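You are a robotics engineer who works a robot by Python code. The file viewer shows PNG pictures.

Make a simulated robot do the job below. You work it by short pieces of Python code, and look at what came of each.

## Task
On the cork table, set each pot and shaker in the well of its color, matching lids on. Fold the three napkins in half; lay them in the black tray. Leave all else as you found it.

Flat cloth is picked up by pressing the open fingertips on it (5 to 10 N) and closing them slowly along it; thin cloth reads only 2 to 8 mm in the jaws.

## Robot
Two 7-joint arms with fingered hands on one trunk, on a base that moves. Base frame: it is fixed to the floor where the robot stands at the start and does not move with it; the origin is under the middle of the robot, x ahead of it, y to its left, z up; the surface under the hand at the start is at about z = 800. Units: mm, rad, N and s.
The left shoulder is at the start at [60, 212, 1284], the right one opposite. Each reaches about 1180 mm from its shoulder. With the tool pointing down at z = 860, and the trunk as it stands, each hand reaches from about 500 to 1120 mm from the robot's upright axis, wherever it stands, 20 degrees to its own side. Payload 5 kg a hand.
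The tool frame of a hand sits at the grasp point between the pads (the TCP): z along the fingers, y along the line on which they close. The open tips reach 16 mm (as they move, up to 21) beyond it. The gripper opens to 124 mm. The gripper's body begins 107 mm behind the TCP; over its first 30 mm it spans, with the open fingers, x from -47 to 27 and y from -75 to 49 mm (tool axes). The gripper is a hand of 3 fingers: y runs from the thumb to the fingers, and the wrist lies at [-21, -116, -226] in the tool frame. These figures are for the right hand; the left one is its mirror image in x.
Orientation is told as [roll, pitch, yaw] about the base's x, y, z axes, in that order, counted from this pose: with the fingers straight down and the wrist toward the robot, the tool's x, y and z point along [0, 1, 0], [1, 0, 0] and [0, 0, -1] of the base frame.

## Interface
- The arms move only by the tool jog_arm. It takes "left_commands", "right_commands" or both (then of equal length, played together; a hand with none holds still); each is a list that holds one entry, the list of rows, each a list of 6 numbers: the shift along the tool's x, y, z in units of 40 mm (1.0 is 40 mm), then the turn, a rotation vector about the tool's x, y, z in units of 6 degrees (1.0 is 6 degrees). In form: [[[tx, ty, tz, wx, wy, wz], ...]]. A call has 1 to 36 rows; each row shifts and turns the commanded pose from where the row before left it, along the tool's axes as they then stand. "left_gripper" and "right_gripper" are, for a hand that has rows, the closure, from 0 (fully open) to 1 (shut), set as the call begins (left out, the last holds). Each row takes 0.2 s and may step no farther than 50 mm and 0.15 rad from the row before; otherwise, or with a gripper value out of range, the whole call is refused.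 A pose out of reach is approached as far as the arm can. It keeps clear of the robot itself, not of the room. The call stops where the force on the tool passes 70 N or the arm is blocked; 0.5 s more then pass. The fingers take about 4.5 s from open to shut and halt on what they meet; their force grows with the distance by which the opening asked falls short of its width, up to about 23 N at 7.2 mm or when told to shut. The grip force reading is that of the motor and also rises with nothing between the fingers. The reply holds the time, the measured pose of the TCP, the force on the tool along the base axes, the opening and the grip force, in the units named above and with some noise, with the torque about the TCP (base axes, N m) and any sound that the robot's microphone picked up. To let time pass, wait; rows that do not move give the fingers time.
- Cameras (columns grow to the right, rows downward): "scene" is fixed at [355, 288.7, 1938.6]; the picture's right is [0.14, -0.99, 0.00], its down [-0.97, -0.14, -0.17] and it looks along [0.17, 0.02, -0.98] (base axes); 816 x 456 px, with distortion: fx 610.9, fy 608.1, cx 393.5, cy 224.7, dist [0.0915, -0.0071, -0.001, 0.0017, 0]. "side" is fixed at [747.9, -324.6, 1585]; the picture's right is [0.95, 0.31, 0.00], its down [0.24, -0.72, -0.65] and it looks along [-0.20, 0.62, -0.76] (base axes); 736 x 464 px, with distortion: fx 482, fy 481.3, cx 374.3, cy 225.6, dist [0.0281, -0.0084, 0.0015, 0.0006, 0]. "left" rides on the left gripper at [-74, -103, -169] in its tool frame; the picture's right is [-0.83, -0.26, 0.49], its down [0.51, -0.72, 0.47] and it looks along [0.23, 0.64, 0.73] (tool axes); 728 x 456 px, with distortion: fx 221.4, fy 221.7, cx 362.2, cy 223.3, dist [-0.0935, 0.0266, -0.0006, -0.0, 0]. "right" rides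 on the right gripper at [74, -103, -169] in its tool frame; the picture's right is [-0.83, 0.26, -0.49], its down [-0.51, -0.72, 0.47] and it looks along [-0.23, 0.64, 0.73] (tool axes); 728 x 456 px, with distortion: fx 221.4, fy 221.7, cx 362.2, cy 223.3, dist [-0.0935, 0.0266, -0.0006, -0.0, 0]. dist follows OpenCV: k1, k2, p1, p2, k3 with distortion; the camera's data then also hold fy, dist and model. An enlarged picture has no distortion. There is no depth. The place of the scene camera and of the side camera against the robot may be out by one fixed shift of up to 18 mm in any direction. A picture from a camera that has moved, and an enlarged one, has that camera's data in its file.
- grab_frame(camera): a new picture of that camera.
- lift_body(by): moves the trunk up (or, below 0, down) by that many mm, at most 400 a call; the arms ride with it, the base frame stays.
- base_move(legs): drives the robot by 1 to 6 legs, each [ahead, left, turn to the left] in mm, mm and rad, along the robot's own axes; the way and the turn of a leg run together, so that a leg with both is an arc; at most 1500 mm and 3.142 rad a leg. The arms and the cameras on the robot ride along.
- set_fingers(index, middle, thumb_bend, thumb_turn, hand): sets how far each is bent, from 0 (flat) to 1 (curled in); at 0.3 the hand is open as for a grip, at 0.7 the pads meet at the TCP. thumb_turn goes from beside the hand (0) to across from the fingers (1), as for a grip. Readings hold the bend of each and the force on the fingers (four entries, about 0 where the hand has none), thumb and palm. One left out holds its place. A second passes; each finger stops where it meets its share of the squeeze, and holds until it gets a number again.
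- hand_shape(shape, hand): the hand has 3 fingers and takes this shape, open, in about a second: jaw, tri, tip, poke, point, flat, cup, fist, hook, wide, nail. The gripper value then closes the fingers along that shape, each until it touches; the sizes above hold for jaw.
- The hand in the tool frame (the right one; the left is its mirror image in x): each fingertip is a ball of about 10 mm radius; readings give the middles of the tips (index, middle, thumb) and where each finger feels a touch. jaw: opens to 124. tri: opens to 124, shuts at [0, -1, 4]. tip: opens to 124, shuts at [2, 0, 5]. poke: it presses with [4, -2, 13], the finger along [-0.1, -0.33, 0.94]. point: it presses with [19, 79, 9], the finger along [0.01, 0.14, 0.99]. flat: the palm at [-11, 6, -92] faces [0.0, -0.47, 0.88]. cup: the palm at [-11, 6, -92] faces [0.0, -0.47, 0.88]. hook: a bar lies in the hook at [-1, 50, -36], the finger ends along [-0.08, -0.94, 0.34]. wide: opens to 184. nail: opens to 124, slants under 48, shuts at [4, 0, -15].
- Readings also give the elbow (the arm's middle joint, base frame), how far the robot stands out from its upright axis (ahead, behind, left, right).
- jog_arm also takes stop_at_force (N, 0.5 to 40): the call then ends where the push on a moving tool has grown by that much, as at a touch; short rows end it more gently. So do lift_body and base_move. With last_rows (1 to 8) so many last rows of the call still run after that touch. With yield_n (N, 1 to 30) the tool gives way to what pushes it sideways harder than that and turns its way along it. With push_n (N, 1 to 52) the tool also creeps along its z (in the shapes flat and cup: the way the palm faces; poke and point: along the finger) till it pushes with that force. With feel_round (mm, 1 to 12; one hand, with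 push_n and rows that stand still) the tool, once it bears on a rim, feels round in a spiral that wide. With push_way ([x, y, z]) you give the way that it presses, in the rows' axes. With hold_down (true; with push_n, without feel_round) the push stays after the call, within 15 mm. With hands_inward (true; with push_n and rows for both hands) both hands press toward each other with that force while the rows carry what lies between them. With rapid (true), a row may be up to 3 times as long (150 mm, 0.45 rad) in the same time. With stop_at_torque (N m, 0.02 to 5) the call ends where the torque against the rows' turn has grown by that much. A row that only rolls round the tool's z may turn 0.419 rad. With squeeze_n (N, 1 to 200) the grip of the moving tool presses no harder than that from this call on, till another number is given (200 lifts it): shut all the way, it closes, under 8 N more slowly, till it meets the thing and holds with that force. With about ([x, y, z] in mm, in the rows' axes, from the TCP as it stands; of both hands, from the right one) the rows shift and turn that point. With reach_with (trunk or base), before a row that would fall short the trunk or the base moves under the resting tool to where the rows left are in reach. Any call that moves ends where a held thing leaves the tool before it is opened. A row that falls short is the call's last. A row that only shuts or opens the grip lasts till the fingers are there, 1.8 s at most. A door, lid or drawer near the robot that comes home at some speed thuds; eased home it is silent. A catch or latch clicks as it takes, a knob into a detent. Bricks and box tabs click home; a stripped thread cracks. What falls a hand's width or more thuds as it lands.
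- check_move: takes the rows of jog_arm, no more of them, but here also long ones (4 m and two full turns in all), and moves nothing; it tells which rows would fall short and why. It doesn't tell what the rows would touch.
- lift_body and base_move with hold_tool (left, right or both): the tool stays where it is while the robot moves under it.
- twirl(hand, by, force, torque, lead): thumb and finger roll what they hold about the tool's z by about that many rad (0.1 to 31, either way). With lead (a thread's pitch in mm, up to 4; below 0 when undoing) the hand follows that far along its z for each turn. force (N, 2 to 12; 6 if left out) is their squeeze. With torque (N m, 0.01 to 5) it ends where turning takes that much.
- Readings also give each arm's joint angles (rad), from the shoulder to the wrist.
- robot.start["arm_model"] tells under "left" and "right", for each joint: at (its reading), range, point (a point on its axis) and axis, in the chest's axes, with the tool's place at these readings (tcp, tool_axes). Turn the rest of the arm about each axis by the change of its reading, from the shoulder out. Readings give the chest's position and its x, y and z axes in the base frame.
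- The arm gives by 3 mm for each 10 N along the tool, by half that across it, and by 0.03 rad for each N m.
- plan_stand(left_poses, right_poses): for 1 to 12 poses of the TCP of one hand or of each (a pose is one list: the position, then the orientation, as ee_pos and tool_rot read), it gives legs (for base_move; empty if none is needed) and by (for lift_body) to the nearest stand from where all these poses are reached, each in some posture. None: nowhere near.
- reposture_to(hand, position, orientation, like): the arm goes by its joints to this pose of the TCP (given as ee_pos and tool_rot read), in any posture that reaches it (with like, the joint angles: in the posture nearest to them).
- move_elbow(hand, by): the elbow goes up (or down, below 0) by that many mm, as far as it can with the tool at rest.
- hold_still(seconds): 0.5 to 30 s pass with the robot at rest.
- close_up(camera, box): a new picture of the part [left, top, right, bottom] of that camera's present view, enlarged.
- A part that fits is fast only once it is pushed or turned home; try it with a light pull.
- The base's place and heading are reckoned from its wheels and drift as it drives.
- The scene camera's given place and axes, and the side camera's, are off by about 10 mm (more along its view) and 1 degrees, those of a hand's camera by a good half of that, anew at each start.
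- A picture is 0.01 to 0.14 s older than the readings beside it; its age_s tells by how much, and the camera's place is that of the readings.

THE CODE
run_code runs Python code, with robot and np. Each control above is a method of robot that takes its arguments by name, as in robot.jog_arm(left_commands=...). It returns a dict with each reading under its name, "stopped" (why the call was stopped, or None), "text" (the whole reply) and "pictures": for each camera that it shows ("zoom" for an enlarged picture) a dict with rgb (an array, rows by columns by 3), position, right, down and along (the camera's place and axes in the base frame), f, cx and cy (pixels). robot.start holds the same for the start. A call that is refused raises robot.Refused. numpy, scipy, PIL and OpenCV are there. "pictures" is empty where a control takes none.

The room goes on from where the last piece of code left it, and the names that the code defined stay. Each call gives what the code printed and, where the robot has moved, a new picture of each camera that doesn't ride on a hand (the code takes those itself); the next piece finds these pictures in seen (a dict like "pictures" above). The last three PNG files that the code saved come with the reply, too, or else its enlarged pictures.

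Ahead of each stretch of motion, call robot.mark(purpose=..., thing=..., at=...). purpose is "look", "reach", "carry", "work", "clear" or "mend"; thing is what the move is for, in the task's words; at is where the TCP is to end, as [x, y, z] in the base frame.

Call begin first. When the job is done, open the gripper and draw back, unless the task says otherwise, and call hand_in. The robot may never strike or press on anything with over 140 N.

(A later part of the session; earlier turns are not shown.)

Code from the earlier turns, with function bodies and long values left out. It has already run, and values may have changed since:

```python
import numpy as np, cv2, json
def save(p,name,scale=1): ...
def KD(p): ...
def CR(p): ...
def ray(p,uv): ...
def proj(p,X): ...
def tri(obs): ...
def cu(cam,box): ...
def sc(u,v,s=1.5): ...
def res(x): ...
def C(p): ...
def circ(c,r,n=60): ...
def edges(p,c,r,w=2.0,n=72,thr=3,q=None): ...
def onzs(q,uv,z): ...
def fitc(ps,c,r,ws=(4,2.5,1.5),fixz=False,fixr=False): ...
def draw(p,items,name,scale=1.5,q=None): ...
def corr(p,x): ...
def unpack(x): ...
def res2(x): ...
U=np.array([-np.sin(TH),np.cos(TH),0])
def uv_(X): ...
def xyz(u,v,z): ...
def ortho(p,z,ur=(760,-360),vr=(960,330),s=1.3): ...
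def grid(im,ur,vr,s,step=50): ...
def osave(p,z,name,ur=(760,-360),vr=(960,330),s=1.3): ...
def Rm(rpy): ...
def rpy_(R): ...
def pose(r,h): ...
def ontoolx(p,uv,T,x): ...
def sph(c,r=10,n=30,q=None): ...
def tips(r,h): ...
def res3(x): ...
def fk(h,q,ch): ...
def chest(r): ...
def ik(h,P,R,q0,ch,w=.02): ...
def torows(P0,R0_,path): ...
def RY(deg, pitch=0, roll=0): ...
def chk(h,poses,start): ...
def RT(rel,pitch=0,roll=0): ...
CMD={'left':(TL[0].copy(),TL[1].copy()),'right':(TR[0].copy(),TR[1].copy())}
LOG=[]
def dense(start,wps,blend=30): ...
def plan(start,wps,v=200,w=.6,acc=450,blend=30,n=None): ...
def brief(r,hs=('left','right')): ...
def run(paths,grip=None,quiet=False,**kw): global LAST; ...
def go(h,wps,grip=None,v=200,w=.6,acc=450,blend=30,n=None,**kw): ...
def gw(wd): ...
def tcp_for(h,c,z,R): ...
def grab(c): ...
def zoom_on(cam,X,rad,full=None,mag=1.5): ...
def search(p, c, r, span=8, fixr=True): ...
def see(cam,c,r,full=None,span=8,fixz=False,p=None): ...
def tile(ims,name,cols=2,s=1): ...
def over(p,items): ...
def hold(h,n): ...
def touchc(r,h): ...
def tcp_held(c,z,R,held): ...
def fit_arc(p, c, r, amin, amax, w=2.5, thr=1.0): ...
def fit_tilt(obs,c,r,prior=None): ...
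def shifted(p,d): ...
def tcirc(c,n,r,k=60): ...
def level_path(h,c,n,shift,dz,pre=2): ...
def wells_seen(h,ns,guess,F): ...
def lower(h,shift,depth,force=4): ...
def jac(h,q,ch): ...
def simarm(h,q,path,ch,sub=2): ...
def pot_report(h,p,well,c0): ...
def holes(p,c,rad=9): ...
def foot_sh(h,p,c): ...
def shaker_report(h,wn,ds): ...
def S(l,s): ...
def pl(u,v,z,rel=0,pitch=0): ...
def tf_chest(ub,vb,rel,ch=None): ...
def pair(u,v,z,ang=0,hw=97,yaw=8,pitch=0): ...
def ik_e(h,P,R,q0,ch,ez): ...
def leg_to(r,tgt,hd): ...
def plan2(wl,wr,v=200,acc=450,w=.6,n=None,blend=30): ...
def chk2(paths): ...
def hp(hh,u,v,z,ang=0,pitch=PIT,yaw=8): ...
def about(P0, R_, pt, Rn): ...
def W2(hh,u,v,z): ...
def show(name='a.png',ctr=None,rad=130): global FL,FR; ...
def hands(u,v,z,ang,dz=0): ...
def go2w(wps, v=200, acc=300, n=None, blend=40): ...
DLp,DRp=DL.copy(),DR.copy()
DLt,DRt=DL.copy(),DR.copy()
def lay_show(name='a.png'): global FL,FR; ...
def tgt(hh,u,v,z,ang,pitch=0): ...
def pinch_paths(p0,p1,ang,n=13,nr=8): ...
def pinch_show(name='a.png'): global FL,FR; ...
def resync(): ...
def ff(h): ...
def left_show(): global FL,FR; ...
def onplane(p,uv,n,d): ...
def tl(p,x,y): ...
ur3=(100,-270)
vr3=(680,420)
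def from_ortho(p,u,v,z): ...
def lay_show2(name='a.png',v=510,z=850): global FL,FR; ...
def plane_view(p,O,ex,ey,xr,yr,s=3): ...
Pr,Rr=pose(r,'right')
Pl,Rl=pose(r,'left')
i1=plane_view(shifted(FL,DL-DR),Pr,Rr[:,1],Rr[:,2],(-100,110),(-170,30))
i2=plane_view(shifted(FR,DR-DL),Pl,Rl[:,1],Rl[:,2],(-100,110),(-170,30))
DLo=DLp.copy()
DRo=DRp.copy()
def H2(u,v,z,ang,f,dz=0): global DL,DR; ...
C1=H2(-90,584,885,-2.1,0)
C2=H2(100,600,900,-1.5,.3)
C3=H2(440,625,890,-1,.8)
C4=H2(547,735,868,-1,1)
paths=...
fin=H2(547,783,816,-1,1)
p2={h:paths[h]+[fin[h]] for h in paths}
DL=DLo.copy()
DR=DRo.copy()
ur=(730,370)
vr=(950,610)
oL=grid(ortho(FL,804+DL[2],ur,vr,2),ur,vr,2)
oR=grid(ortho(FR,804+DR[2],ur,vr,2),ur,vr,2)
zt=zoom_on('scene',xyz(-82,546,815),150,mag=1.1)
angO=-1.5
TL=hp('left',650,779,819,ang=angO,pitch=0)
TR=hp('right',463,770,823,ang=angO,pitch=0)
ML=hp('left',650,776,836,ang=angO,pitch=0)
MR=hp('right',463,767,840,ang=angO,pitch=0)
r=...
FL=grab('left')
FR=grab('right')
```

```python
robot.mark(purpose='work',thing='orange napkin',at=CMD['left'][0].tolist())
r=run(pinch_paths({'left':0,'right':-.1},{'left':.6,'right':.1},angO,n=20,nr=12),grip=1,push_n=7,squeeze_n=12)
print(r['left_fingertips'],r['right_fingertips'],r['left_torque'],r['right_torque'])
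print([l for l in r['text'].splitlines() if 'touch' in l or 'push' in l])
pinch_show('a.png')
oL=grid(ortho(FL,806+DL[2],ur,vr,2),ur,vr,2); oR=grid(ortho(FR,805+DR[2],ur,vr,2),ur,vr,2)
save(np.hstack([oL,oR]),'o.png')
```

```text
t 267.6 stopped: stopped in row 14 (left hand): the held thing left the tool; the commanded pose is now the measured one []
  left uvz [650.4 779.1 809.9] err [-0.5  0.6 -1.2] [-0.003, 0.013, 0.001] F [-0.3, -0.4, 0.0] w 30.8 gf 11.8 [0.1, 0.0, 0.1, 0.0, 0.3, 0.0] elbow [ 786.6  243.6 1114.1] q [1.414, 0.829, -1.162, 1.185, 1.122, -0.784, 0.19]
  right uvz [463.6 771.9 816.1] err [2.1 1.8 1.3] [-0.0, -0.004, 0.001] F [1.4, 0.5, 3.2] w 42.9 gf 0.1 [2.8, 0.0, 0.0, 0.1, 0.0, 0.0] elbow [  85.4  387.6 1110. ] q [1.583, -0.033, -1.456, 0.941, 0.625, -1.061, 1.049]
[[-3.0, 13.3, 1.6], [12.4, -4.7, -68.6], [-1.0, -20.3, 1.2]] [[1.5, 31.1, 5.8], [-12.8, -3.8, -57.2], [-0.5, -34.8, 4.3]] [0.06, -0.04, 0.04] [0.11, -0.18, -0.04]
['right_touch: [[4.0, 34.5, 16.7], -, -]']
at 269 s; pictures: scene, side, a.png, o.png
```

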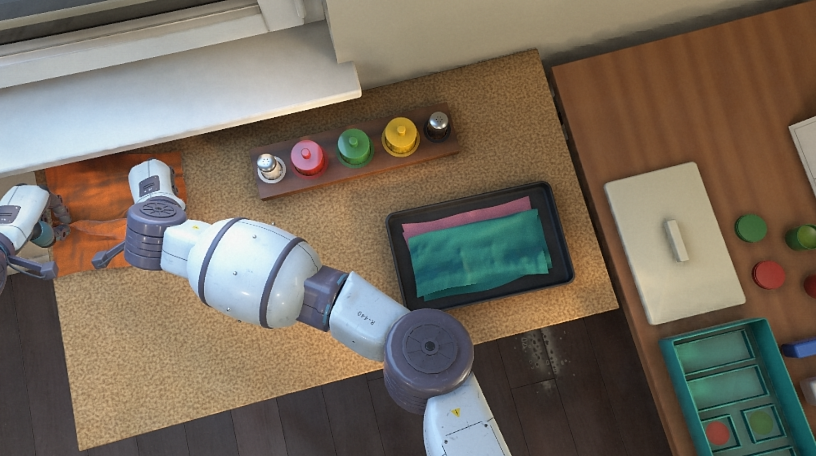

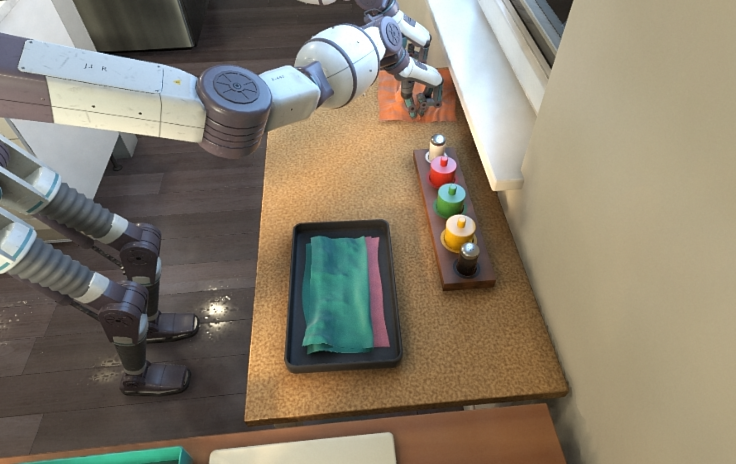

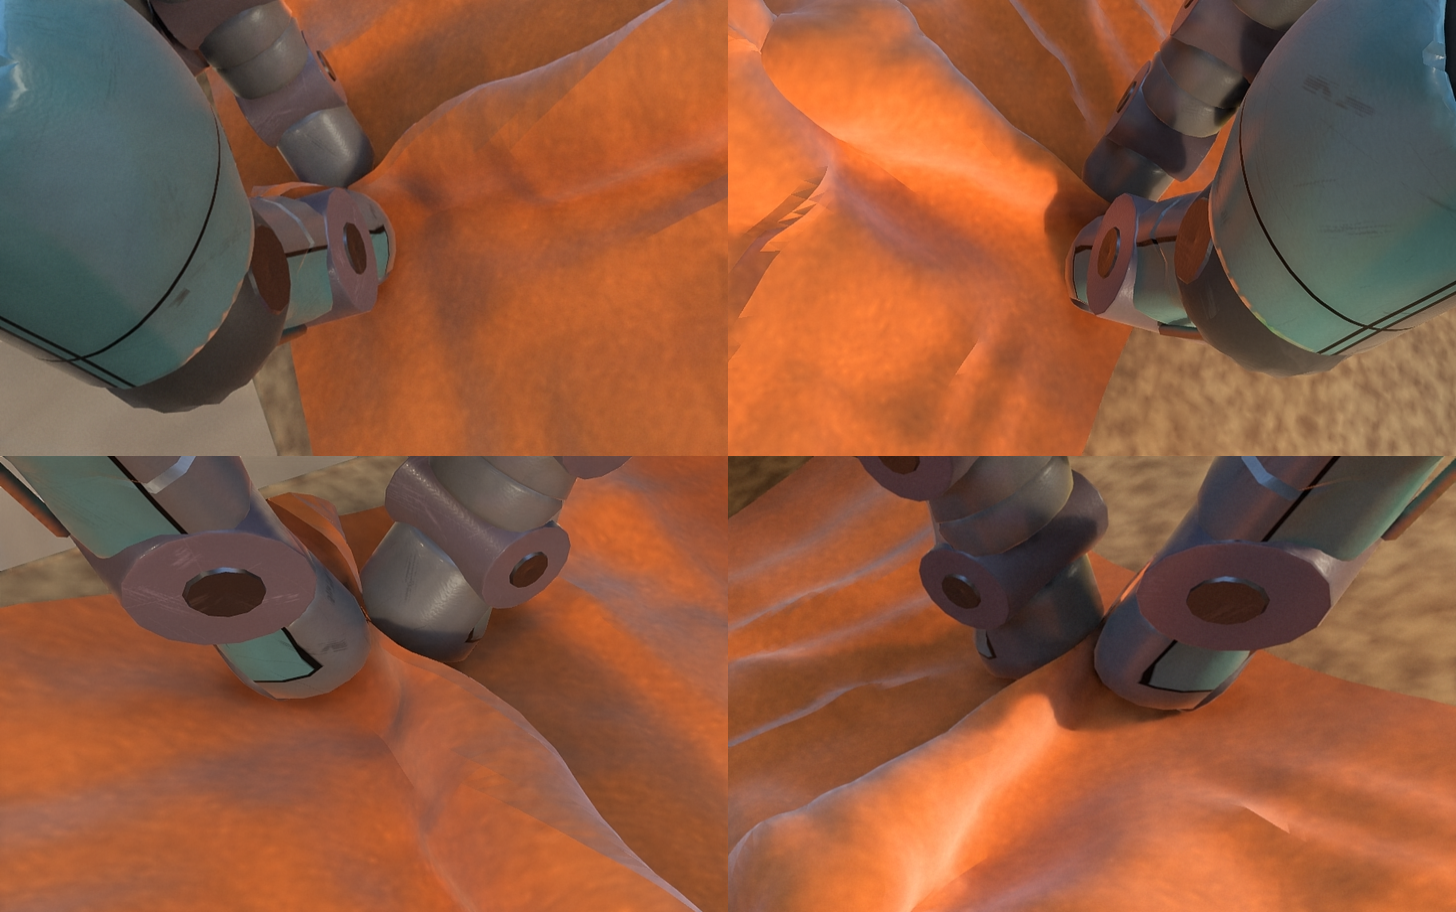

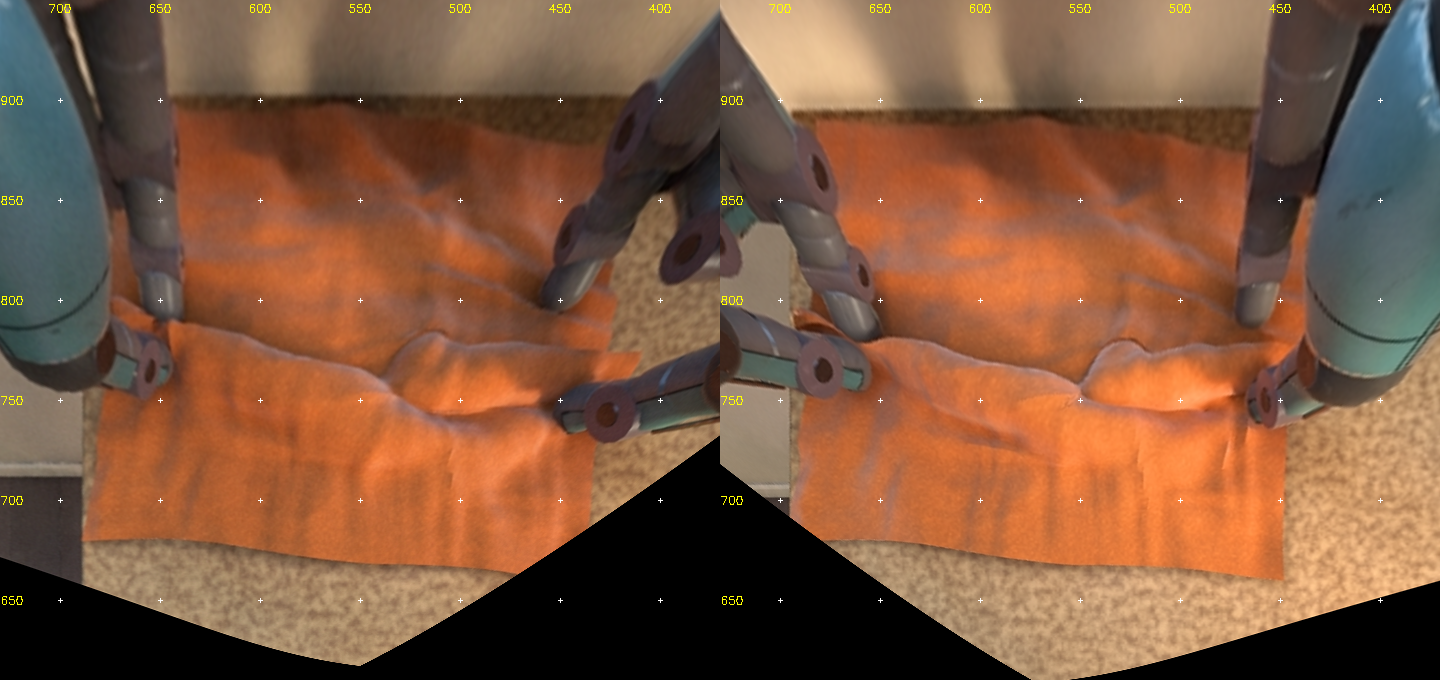

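```python
r=robot.hold_still(seconds=.5); LAST=r; LOG.append(r); brief(r)
print(r['left_fingertips'],r['right_fingertips'])
print([l for l in r['text'].splitlines() if 'touch' in l or 'push' in l])
pinch_show('a.png')
oL=grid(ortho(FL,806+DL[2],ur,vr,2),ur,vr,2); oR=grid(ortho(FR,805+DR[2],ur,vr,2),ur,vr,2)
save(np.hstack([oL,oR]),'o.png')
save(zoom_on('side',xyz(440,780,810),50),'b.png',1.5)
```

```text
t 269.6 stopped: None []
  left uvz [650.7 778.2 811.1] err [-0.9 -0.1  1.2] [-0.002, 0.008, 0.001] F [1.0, -0.1, 2.0] w 6.8 gf 11.6 [0.2, 0.0, 0.0, 0.1, 1.5, 0.0] elbow [ 787.1  242.8 1114. ] q [1.412, 0.829, -1.161, 1.185, 1.122, -0.78, 0.19]
  right uvz [464.4 769.4 816.6] err [-2.6 -0.2  0.5] [-0.003, 0.005, 0.003] F [-3.2, -1.5, 4.6] w 0.0 gf 11.9 [0.0, 0.0, 0.0, 0.0, 4.2, 0.0] elbow [  86.9  387.3 1109.9] q [1.583, -0.035, -1.454, 0.937, 0.635, -1.065, 1.042]
[[-4.1, 5.9, 3.0], [11.6, -2.6, -71.0], [-0.9, -13.9, 3.3]] [[3.3, 5.8, 5.1], [-12.8, -3.8, -57.2], [-0.9, -13.8, 4.7]]
['left_touch: [-, -, [-7.1, -18.3, 16.0]]', 'right_touch: [-, -, [2.6, -19.3, 16.7]]']
at 270 s; pictures: scene, side, a.png, o.png, b.png
```

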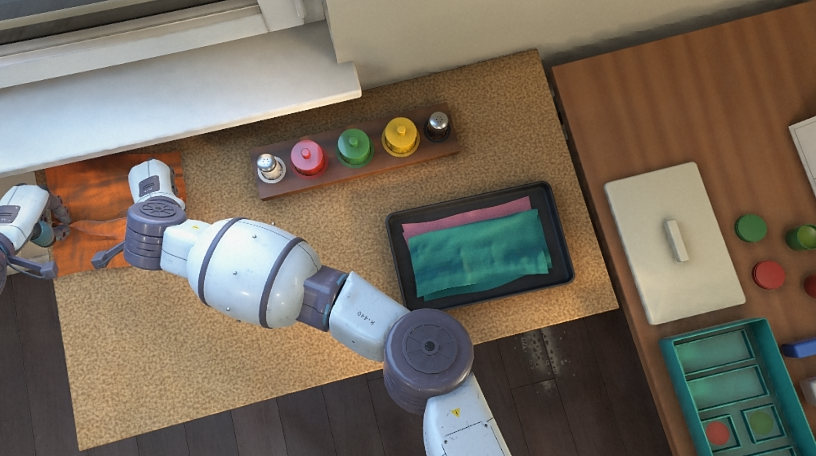

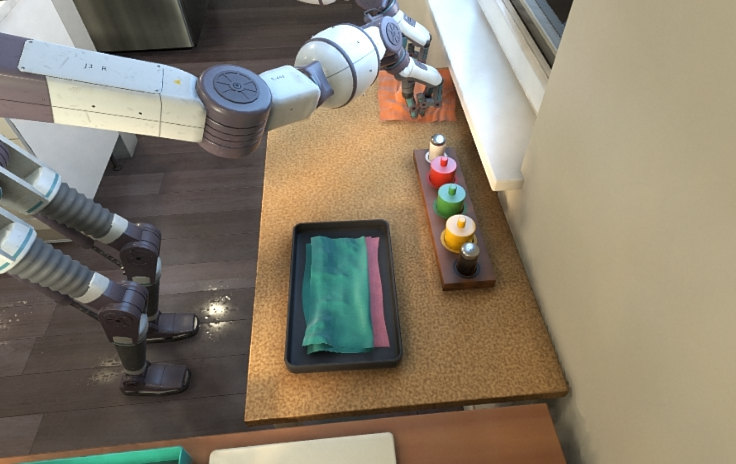

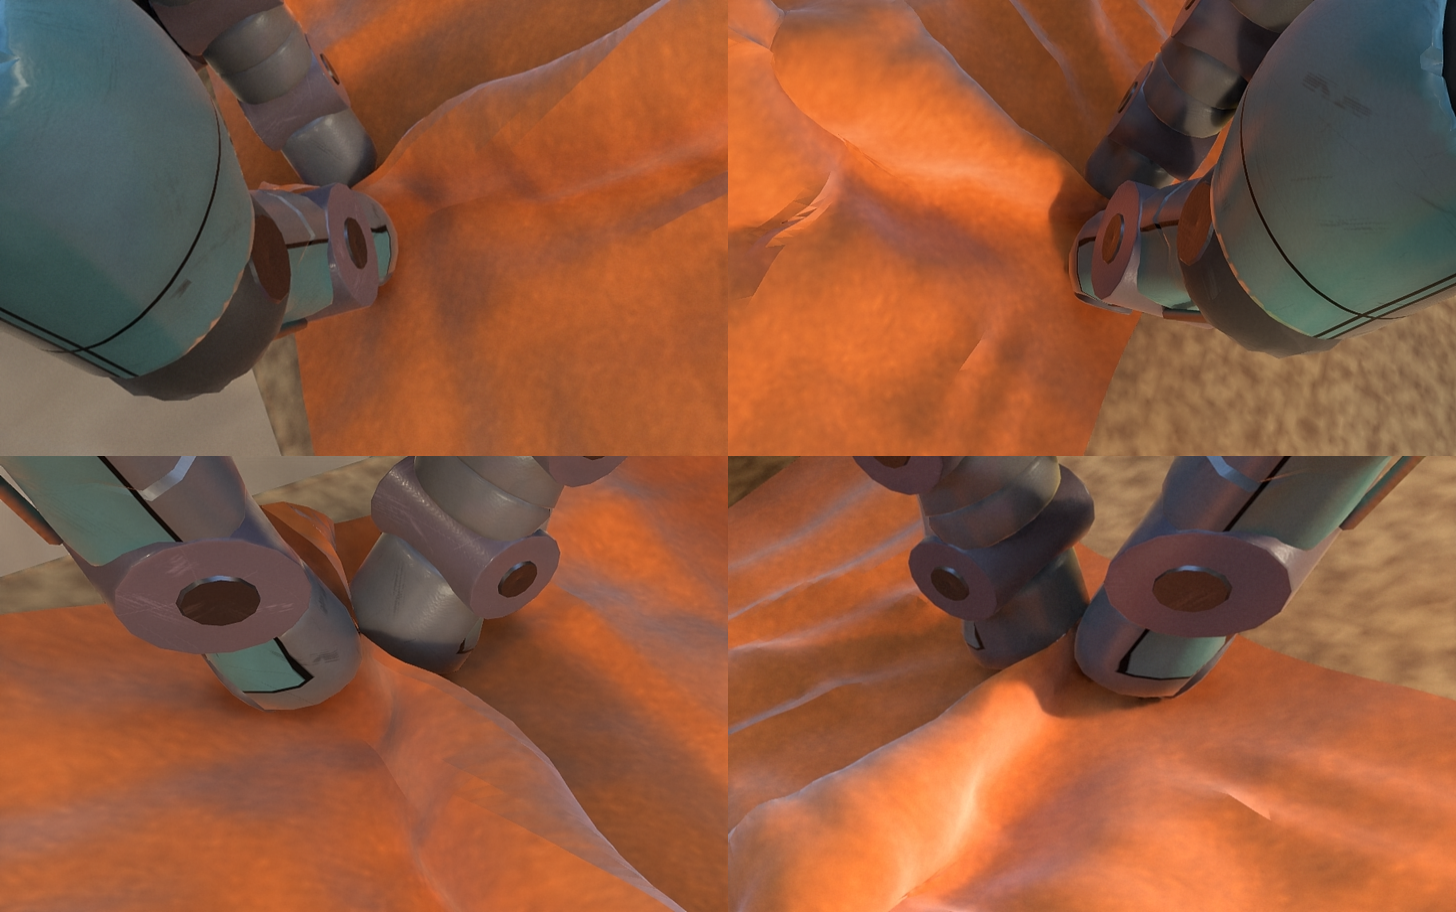

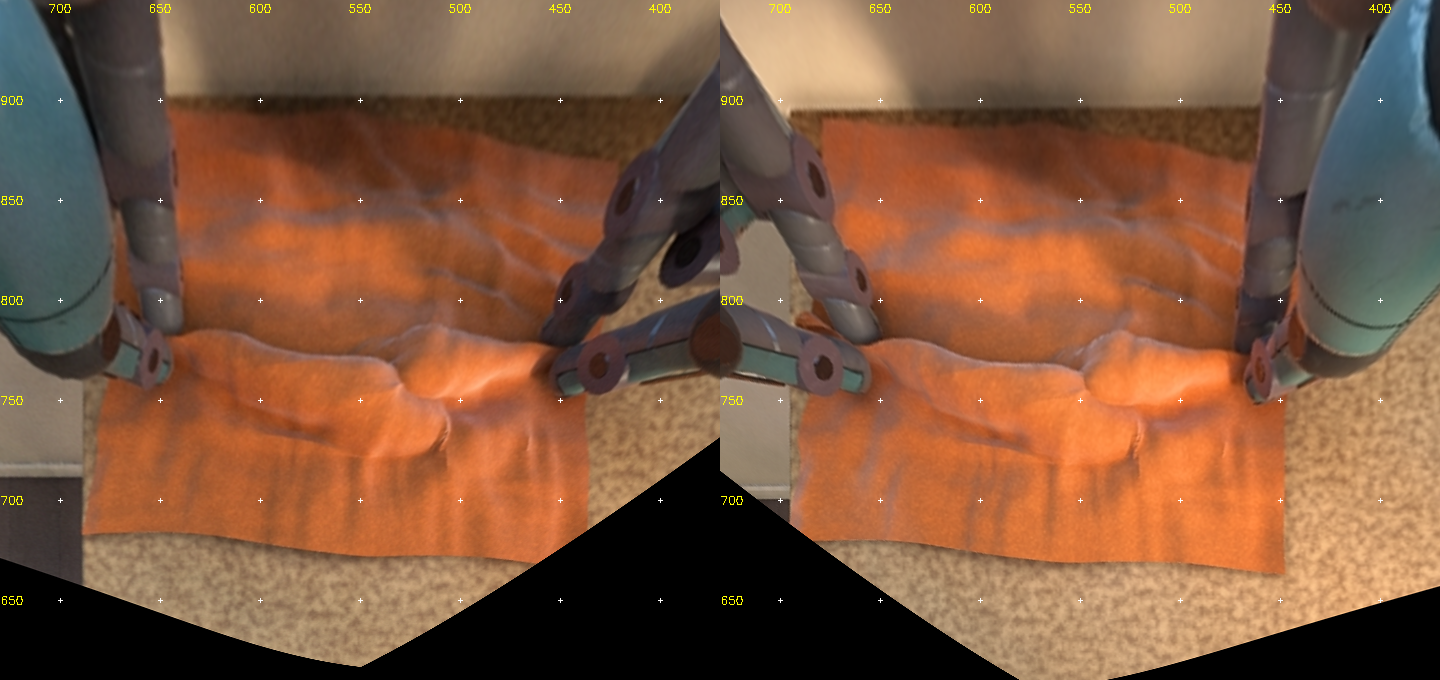

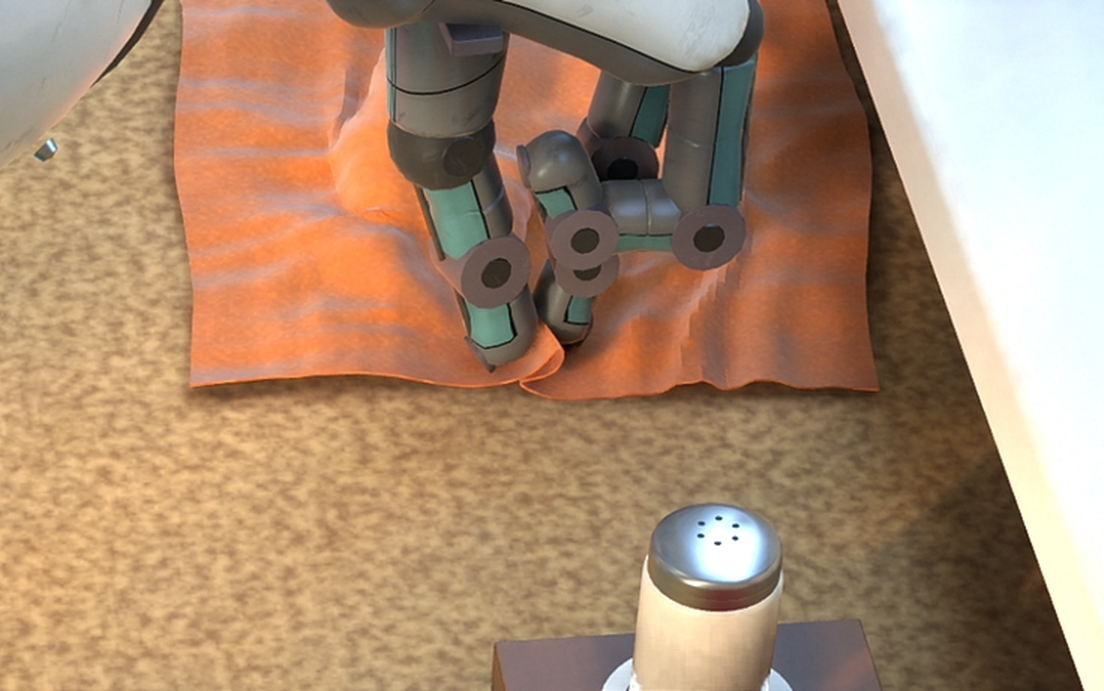

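```python
resync()
TL=hp('left',652,764,858,ang=angO,pitch=0); TR=hp('right',463,755,862,ang=angO,pitch=0)
ML=hp('left',651,777,828,ang=angO,pitch=0); MR=hp('right',464,768,833,ang=angO,pitch=0)
robot.mark(purpose='carry',thing='orange napkin',at=hands(-85,577,850,-2.1)['left'][0].tolist())
r=run(plan2([ML+(10,),TL],[MR+(10,),TR],v=45,acc=110))
print(r['left_fingertips'],r['right_fingertips'])
if min(r[h+'_gripper_force'] for h in CMD)>8 and not r['stopped']:
    resync()
    TL=hp('left',652,715,975,ang=angO,pitch=0); TR=hp('right',462,706,978,ang=angO,pitch=0)
    r=run(plan2([TL],[TR],v=90,acc=130))
FL=grab('left');FR=grab('right')
c_=(pose(r,'left')[0]+pose(r,'right')[0])/2-[0,0,65]
ZS=zoom_on('side',pose(r,'right')[0]-[0,0,70],85)
tile([zoom_on('left',c_,130,FL,mag=1.2)['rgb'],zoom_on('right',c_,130,FR,mag=1.2)['rgb'],ZS['rgb'],zoom_on('scene',c_,130,mag=1.1)['rgb']],'a.png')
save(ZS,'b.png',1.5)
```

```text
t 271.8 stopped: None []
  left uvz [651.5 765.  856.9] err [ 1.1 -0.  -1.1] [-0.0, 0.009, 0.001] F [0.7, -0.5, -0.5] w 6.1 gf 12.6 [0.1, 0.0, 0.0, 0.1, 0.0, 0.0] elbow [ 805.3  230.7 1132. ] q [1.438, 0.883, -1.14, 1.288, 1.117, -0.862, 0.23]
  right uvz [461.8 756.1 859.6] err [ 1.5 -0.7 -2.4] [-0.002, -0.001, 0.001] F [-0.5, 0.0, -0.2] w 0.0 gf 11.9 [0.0, 0.1, 0.0, 0.0, 0.0, 0.0] elbow [  63.1  394.4 1122.1] q [1.609, 0.012, -1.426, 1.07, 0.632, -1.159, 1.065]
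[[-4.1, 5.9, 3.0], [11.6, -2.6, -71.0], [-0.9, -13.9, 3.3]] [[4.1, 4.6, 4.7], [-13.0, -2.8, -70.9], [-2.1, -12.2, 5.6]]
t 274.8 stopped: None []
  left uvz [651.3 717.  974.9] err [ 2.2  0.1 -0.1] [-0.003, 0.011, -0.001] F [0.5, -0.2, -0.6] w 6.1 gf 12.2 [0.0, 0.0, 0.0, 0.0, 0.0, 0.0] elbow [ 848.7  195.  1179. ] q [1.513, 1.025, -1.094, 1.536, 1.147, -1.033, 0.323]
  right uvz [462.5 706.2 977.4] err [-0.   0.6 -0.6] [-0.002, -0.003, 0.001] F [-0.6, -0.2, -0.5] w 0.0 gf 12.0 [0.0, 0.0, 0.1, 0.1, 0.0, 0.0] elbow [  27.3  409.6 1168.1] q [1.709, 0.087, -1.377, 1.342, 0.696, -1.384, 1.129]
at 276 s; pictures: scene, side, a.png, b.png
```

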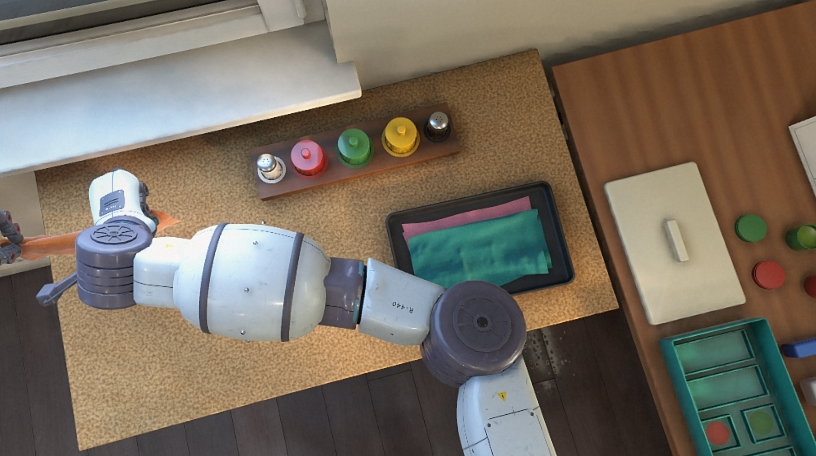

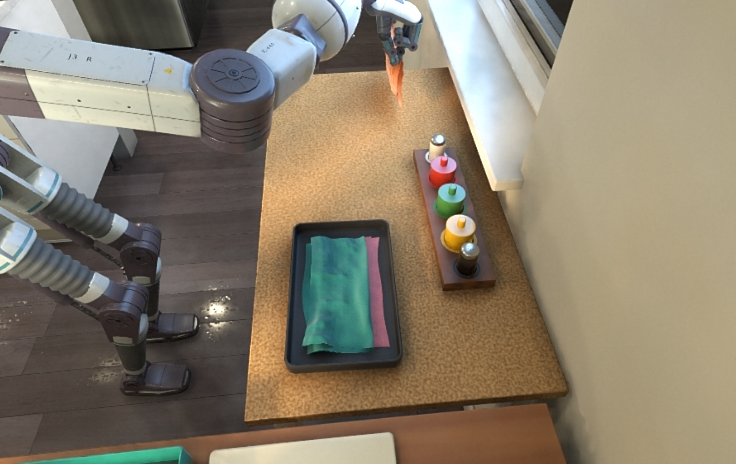

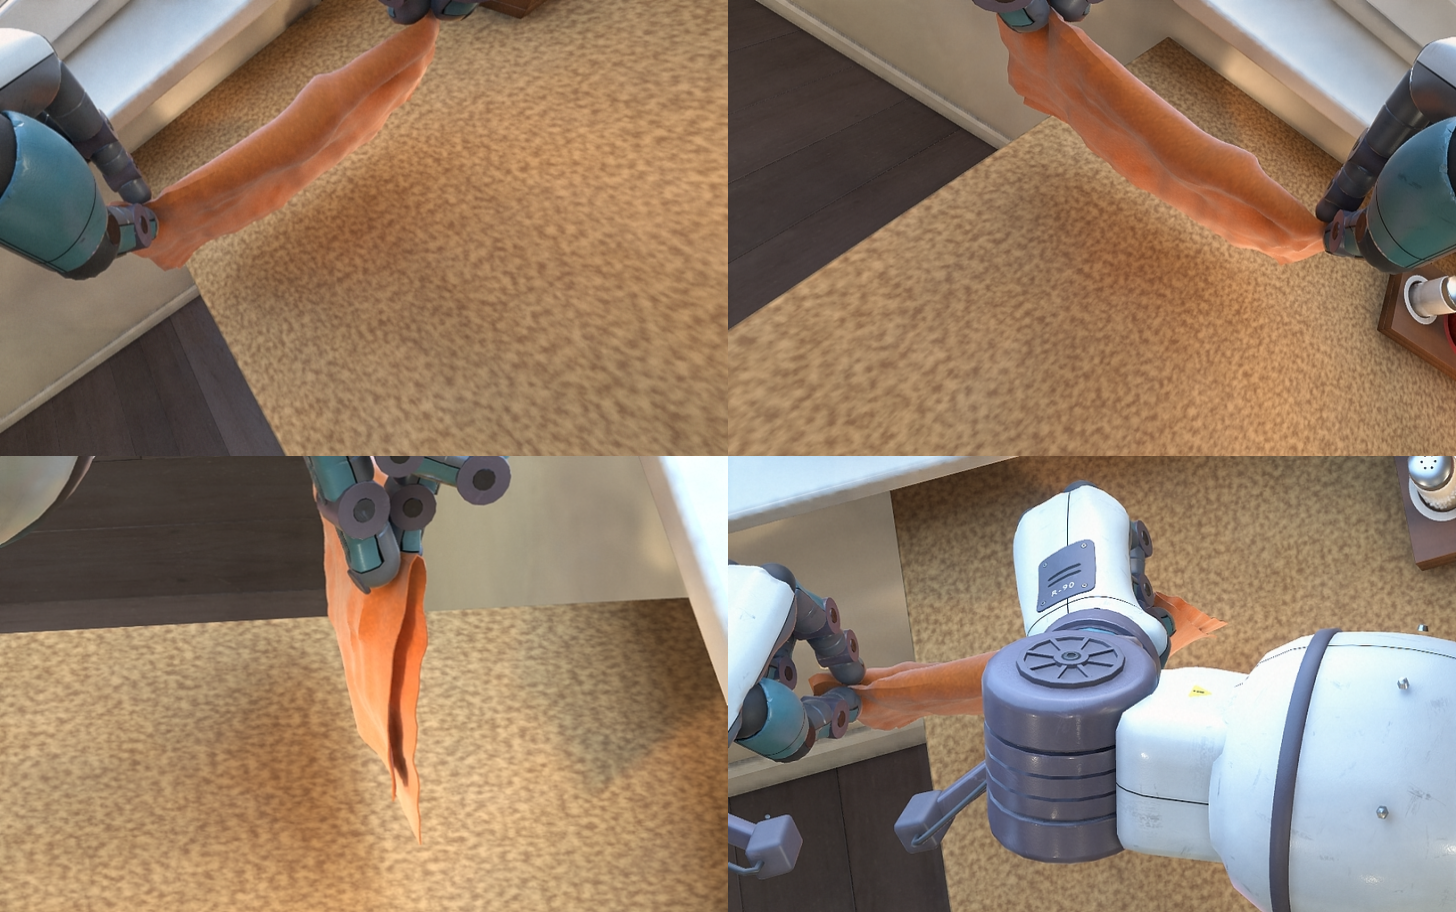

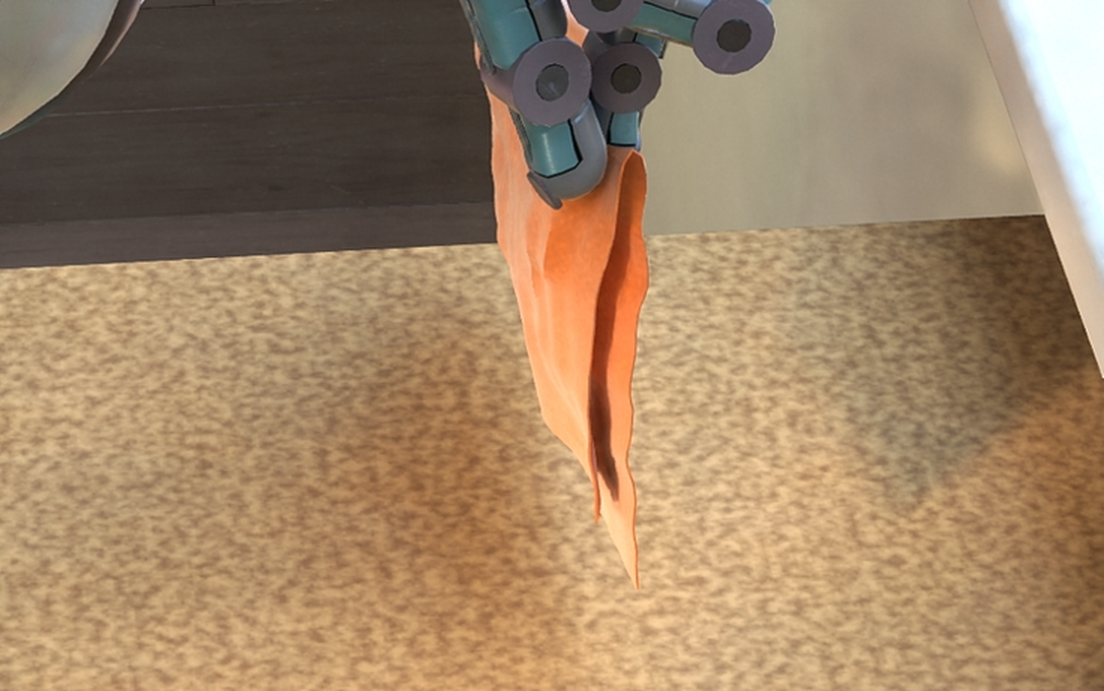

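```python
for nm,px in (('near corner',(597,520)),('far corner',(638,587)),('crest',(632,152))):
    print(nm,[uv_(onplane(ZS,sc(*px),U,u_)) for u_ in (425,)])
resync(); HWc=98
A1=H2(400,650,995,-1.6,.8,dz=.5); A2=H2(60,530,997,-2,.2,dz=.5); A3=H2(-86,495,990,-2.1,0,dz=.5)
paths=go2w([A1,A2,A3],v=185,acc=160,blend=90)
c=chk2(paths); print(len(paths['left']),c)
print([np.round(uv_(a[0]),0).tolist() for a in paths['right']])
print([float(round(np.linalg.norm(a[0]-b[0]),1)) for a,b in zip(paths['left'],paths['right'])], np.linalg.norm(CMD['left'][0]-CMD['right'][0]))
```

```text
near corner [array([425. , 705.7, 865.6])]
far corner [array([425. , 718.5, 842.1])]
crest [array([425. , 710.8, 979.8])]
25 every row is in reach
[[460.0, 705.0, 978.0], [452.0, 701.0, 979.0], [438.0, 695.0, 980.0], [419.0, 687.0, 982.0], [395.0, 676.0, 984.0], [365.0, 663.0, 987.0], [332.0, 649.0, 990.0], [299.0, 636.0, 992.0], [266.0, 623.0, 993.0], [232.0, 611.0, 993.0], [199.0, 600.0, 994.0], [165.0, 589.0, 994.0], [131.0, 577.0, 994.0], [97.0, 566.0, 994.0], [63.0, 554.0, 994.0], [29.0, 543.0, 995.0], [-5.0, 533.0, 994.0], [-39.0, 523.0, 994.0], [-73.0, 514.0, 993.0], [-105.0, 506.0, 991.0], [-131.0, 500.0, 990.0], [-151.0, 495.0, 989.0], [-166.0, 492.0, 989.0], [-175.0, 490.0, 988.0], [-177.0, 489.0, 988.0]]
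[189.1, 189.1, 189.2, 189.3, 189.4, 189.6, 189.8, 189.9, 189.9, 189.9, 189.9, 189.9, 189.8, 189.8, 189.8, 189.7, 189.7, 189.6, 189.6, 189.5, 189.4, 189.3, 189.2, 189.2, 189.2] 189.0521885617832
at 276 s; pictures: scene, side
```

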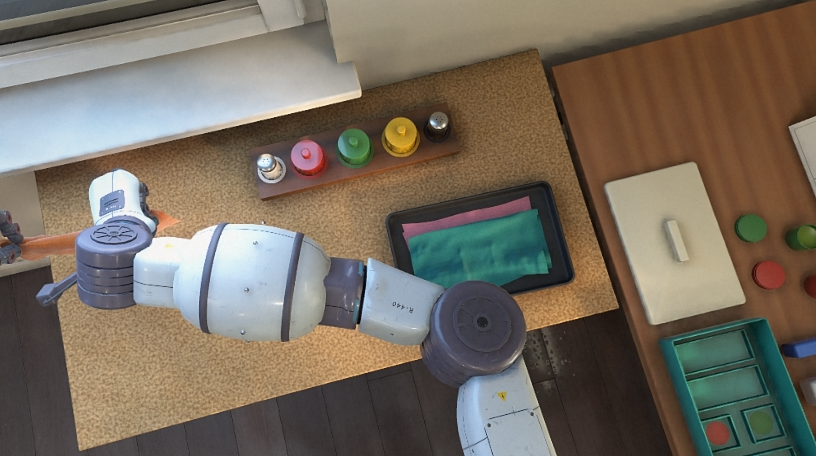

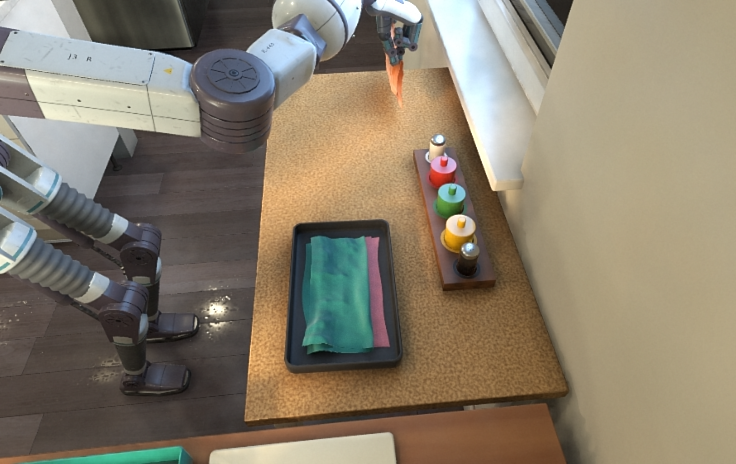

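```python
r=run(paths)
DL=DLt.copy(); DR=DRt.copy()
lay_show2('a.png',500,870)
zt=zoom_on('scene',xyz(-82,520,830),150,mag=1.1)
osave(zt,850,'o.png',(100,-270),(600,420),3.5)
```

```text
t 281.1 stopped: None []
  left uvz [ 11.7 494.2 994.7] err [0.1 0.1 2.2] [-0.001, 0.014, -0.002] F [0.1, -0.3, -0.3] w 6.1 gf 12.3 [0.1, 0.0, 0.1, 0.0, 0.0, 0.1] elbow [ 482.6  389.9 1117. ] q [1.588, 0.126, -1.347, 1.873, 0.614, -1.731, 1.337]
  right uvz [-177.4  490.2  988.4] err [0.7 0.4 0.4] [-0.001, 0.002, 0.006] F [-0.7, 0.2, 0.0] w 0.0 gf 12.4 [0.0, 0.0, 0.0, 0.0, 0.1, 0.0] elbow [-445.1    5.6 1270.2] q [1.52, 1.517, -1.279, 2.149, 1.072, -0.918, 0.686]
at 281 s; pictures: scene, side, a.png, o.png
```

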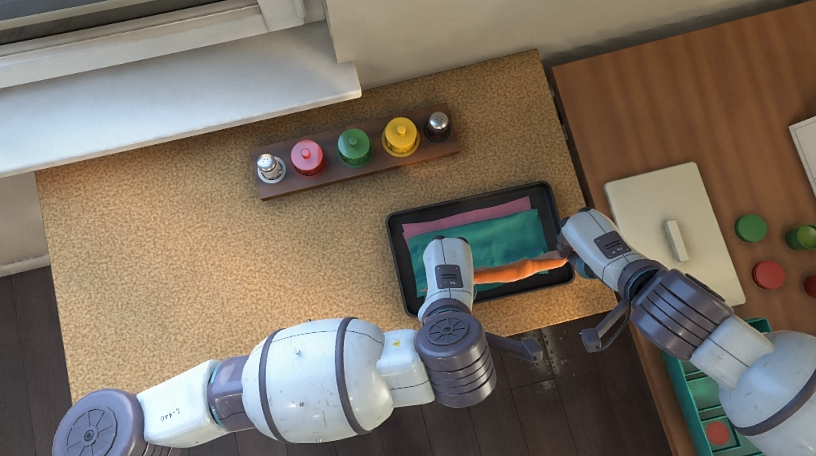

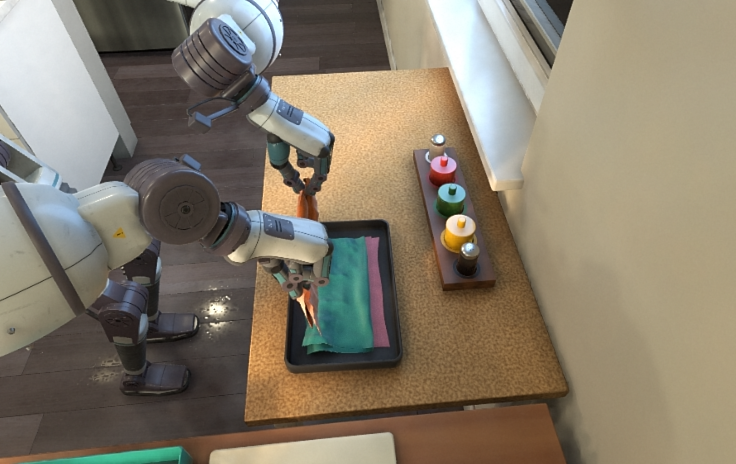

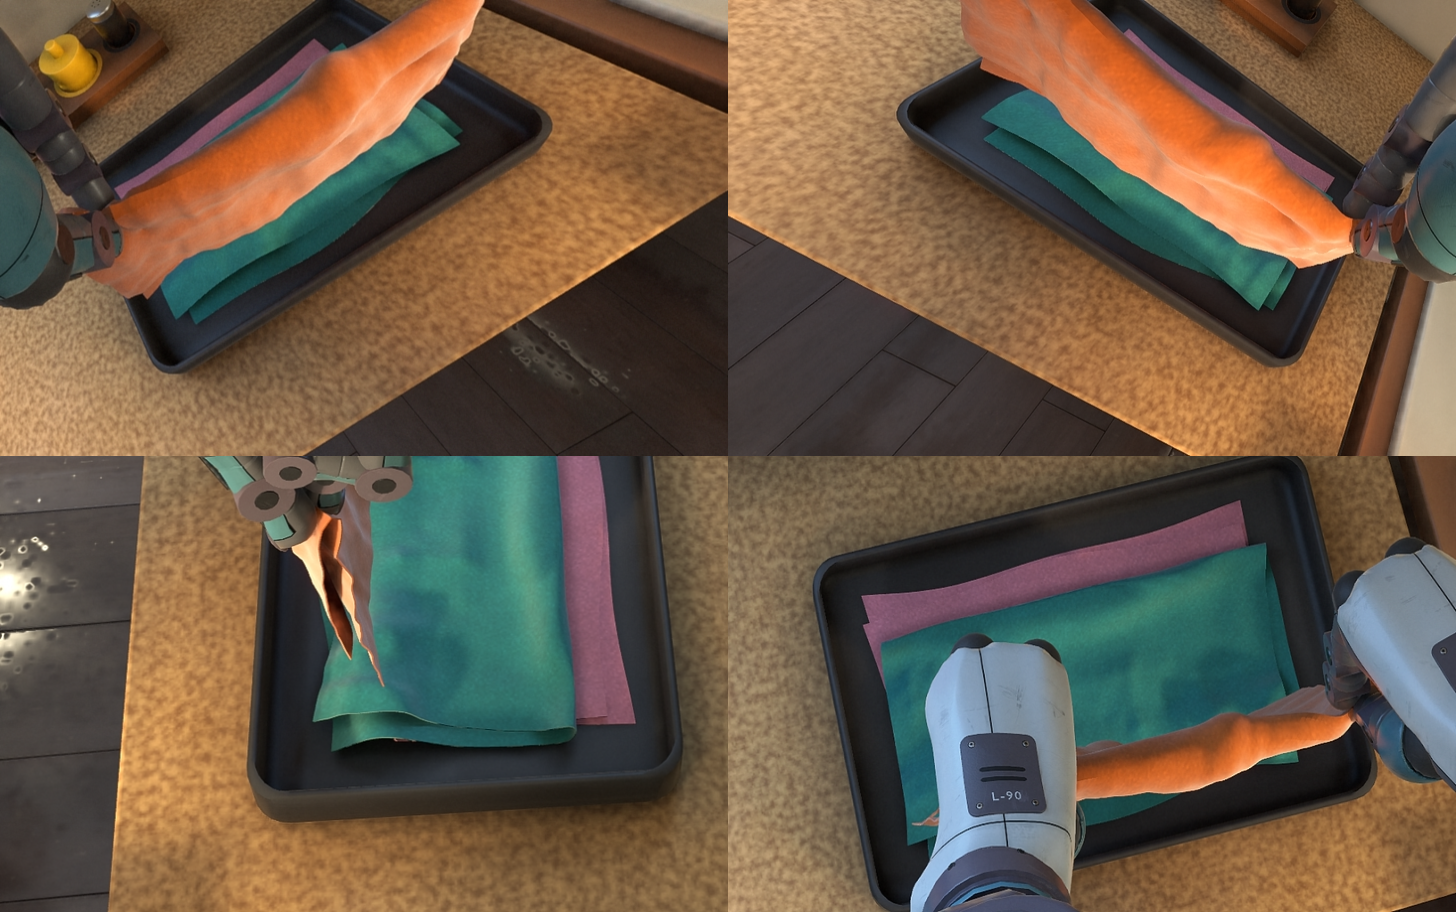

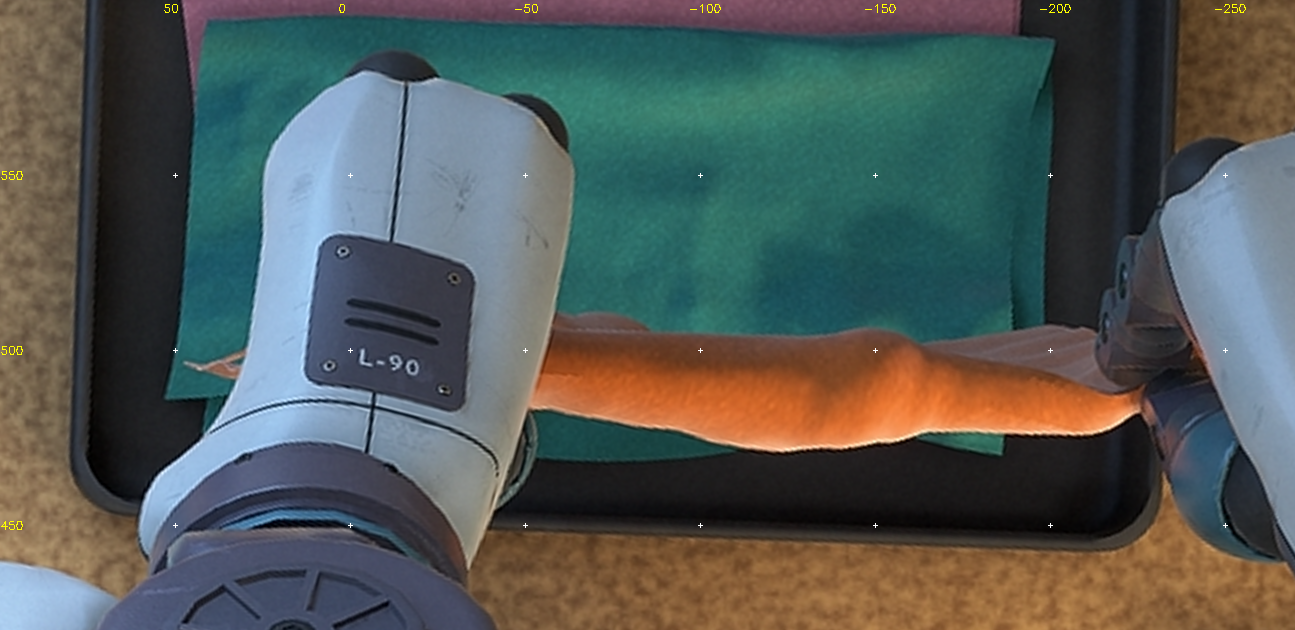

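```python
B=[hands(-86,487,970,-2.1,dz=0),hands(-86,489,952,-2.1,dz=0),hands(-86,494,936,-2.1,dz=0),hands(-86.5,506,921,-2.1,dz=0)]
r=run(go2w(B,v=65,acc=110,blend=8))
lay_show2('a.png',505,855)
```

```text
t 283.5 stopped: None []
  left uvz [ 11.2 504.5 924.8] err [-0.6 -0.2  1.8] [-0.002, 0.016, -0.002] F [0.1, -0.3, -0.5] w 6.1 gf 12.1 [0.0, 0.0, 0.0, 0.0, 0.0, 0.1] elbow [ 489.4  376.4 1085.9] q [1.524, 0.141, -1.415, 1.817, 0.536, -1.63, 1.34]
  right uvz [-178.6  501.6  920.3] err [ 1.3 -0.2  0.8] [0.0, -0.004, -0.002] F [-0.5, -0.1, -0.2] w 0.0 gf 11.6 [0.0, 0.1, 0.0, 0.0, 0.0, 0.0] elbow [-440.7   23.8 1251.1] q [1.433, 1.468, -1.33, 2.091, 0.934, -0.822, 0.761]
at 284 s; pictures: scene, side, a.png
```

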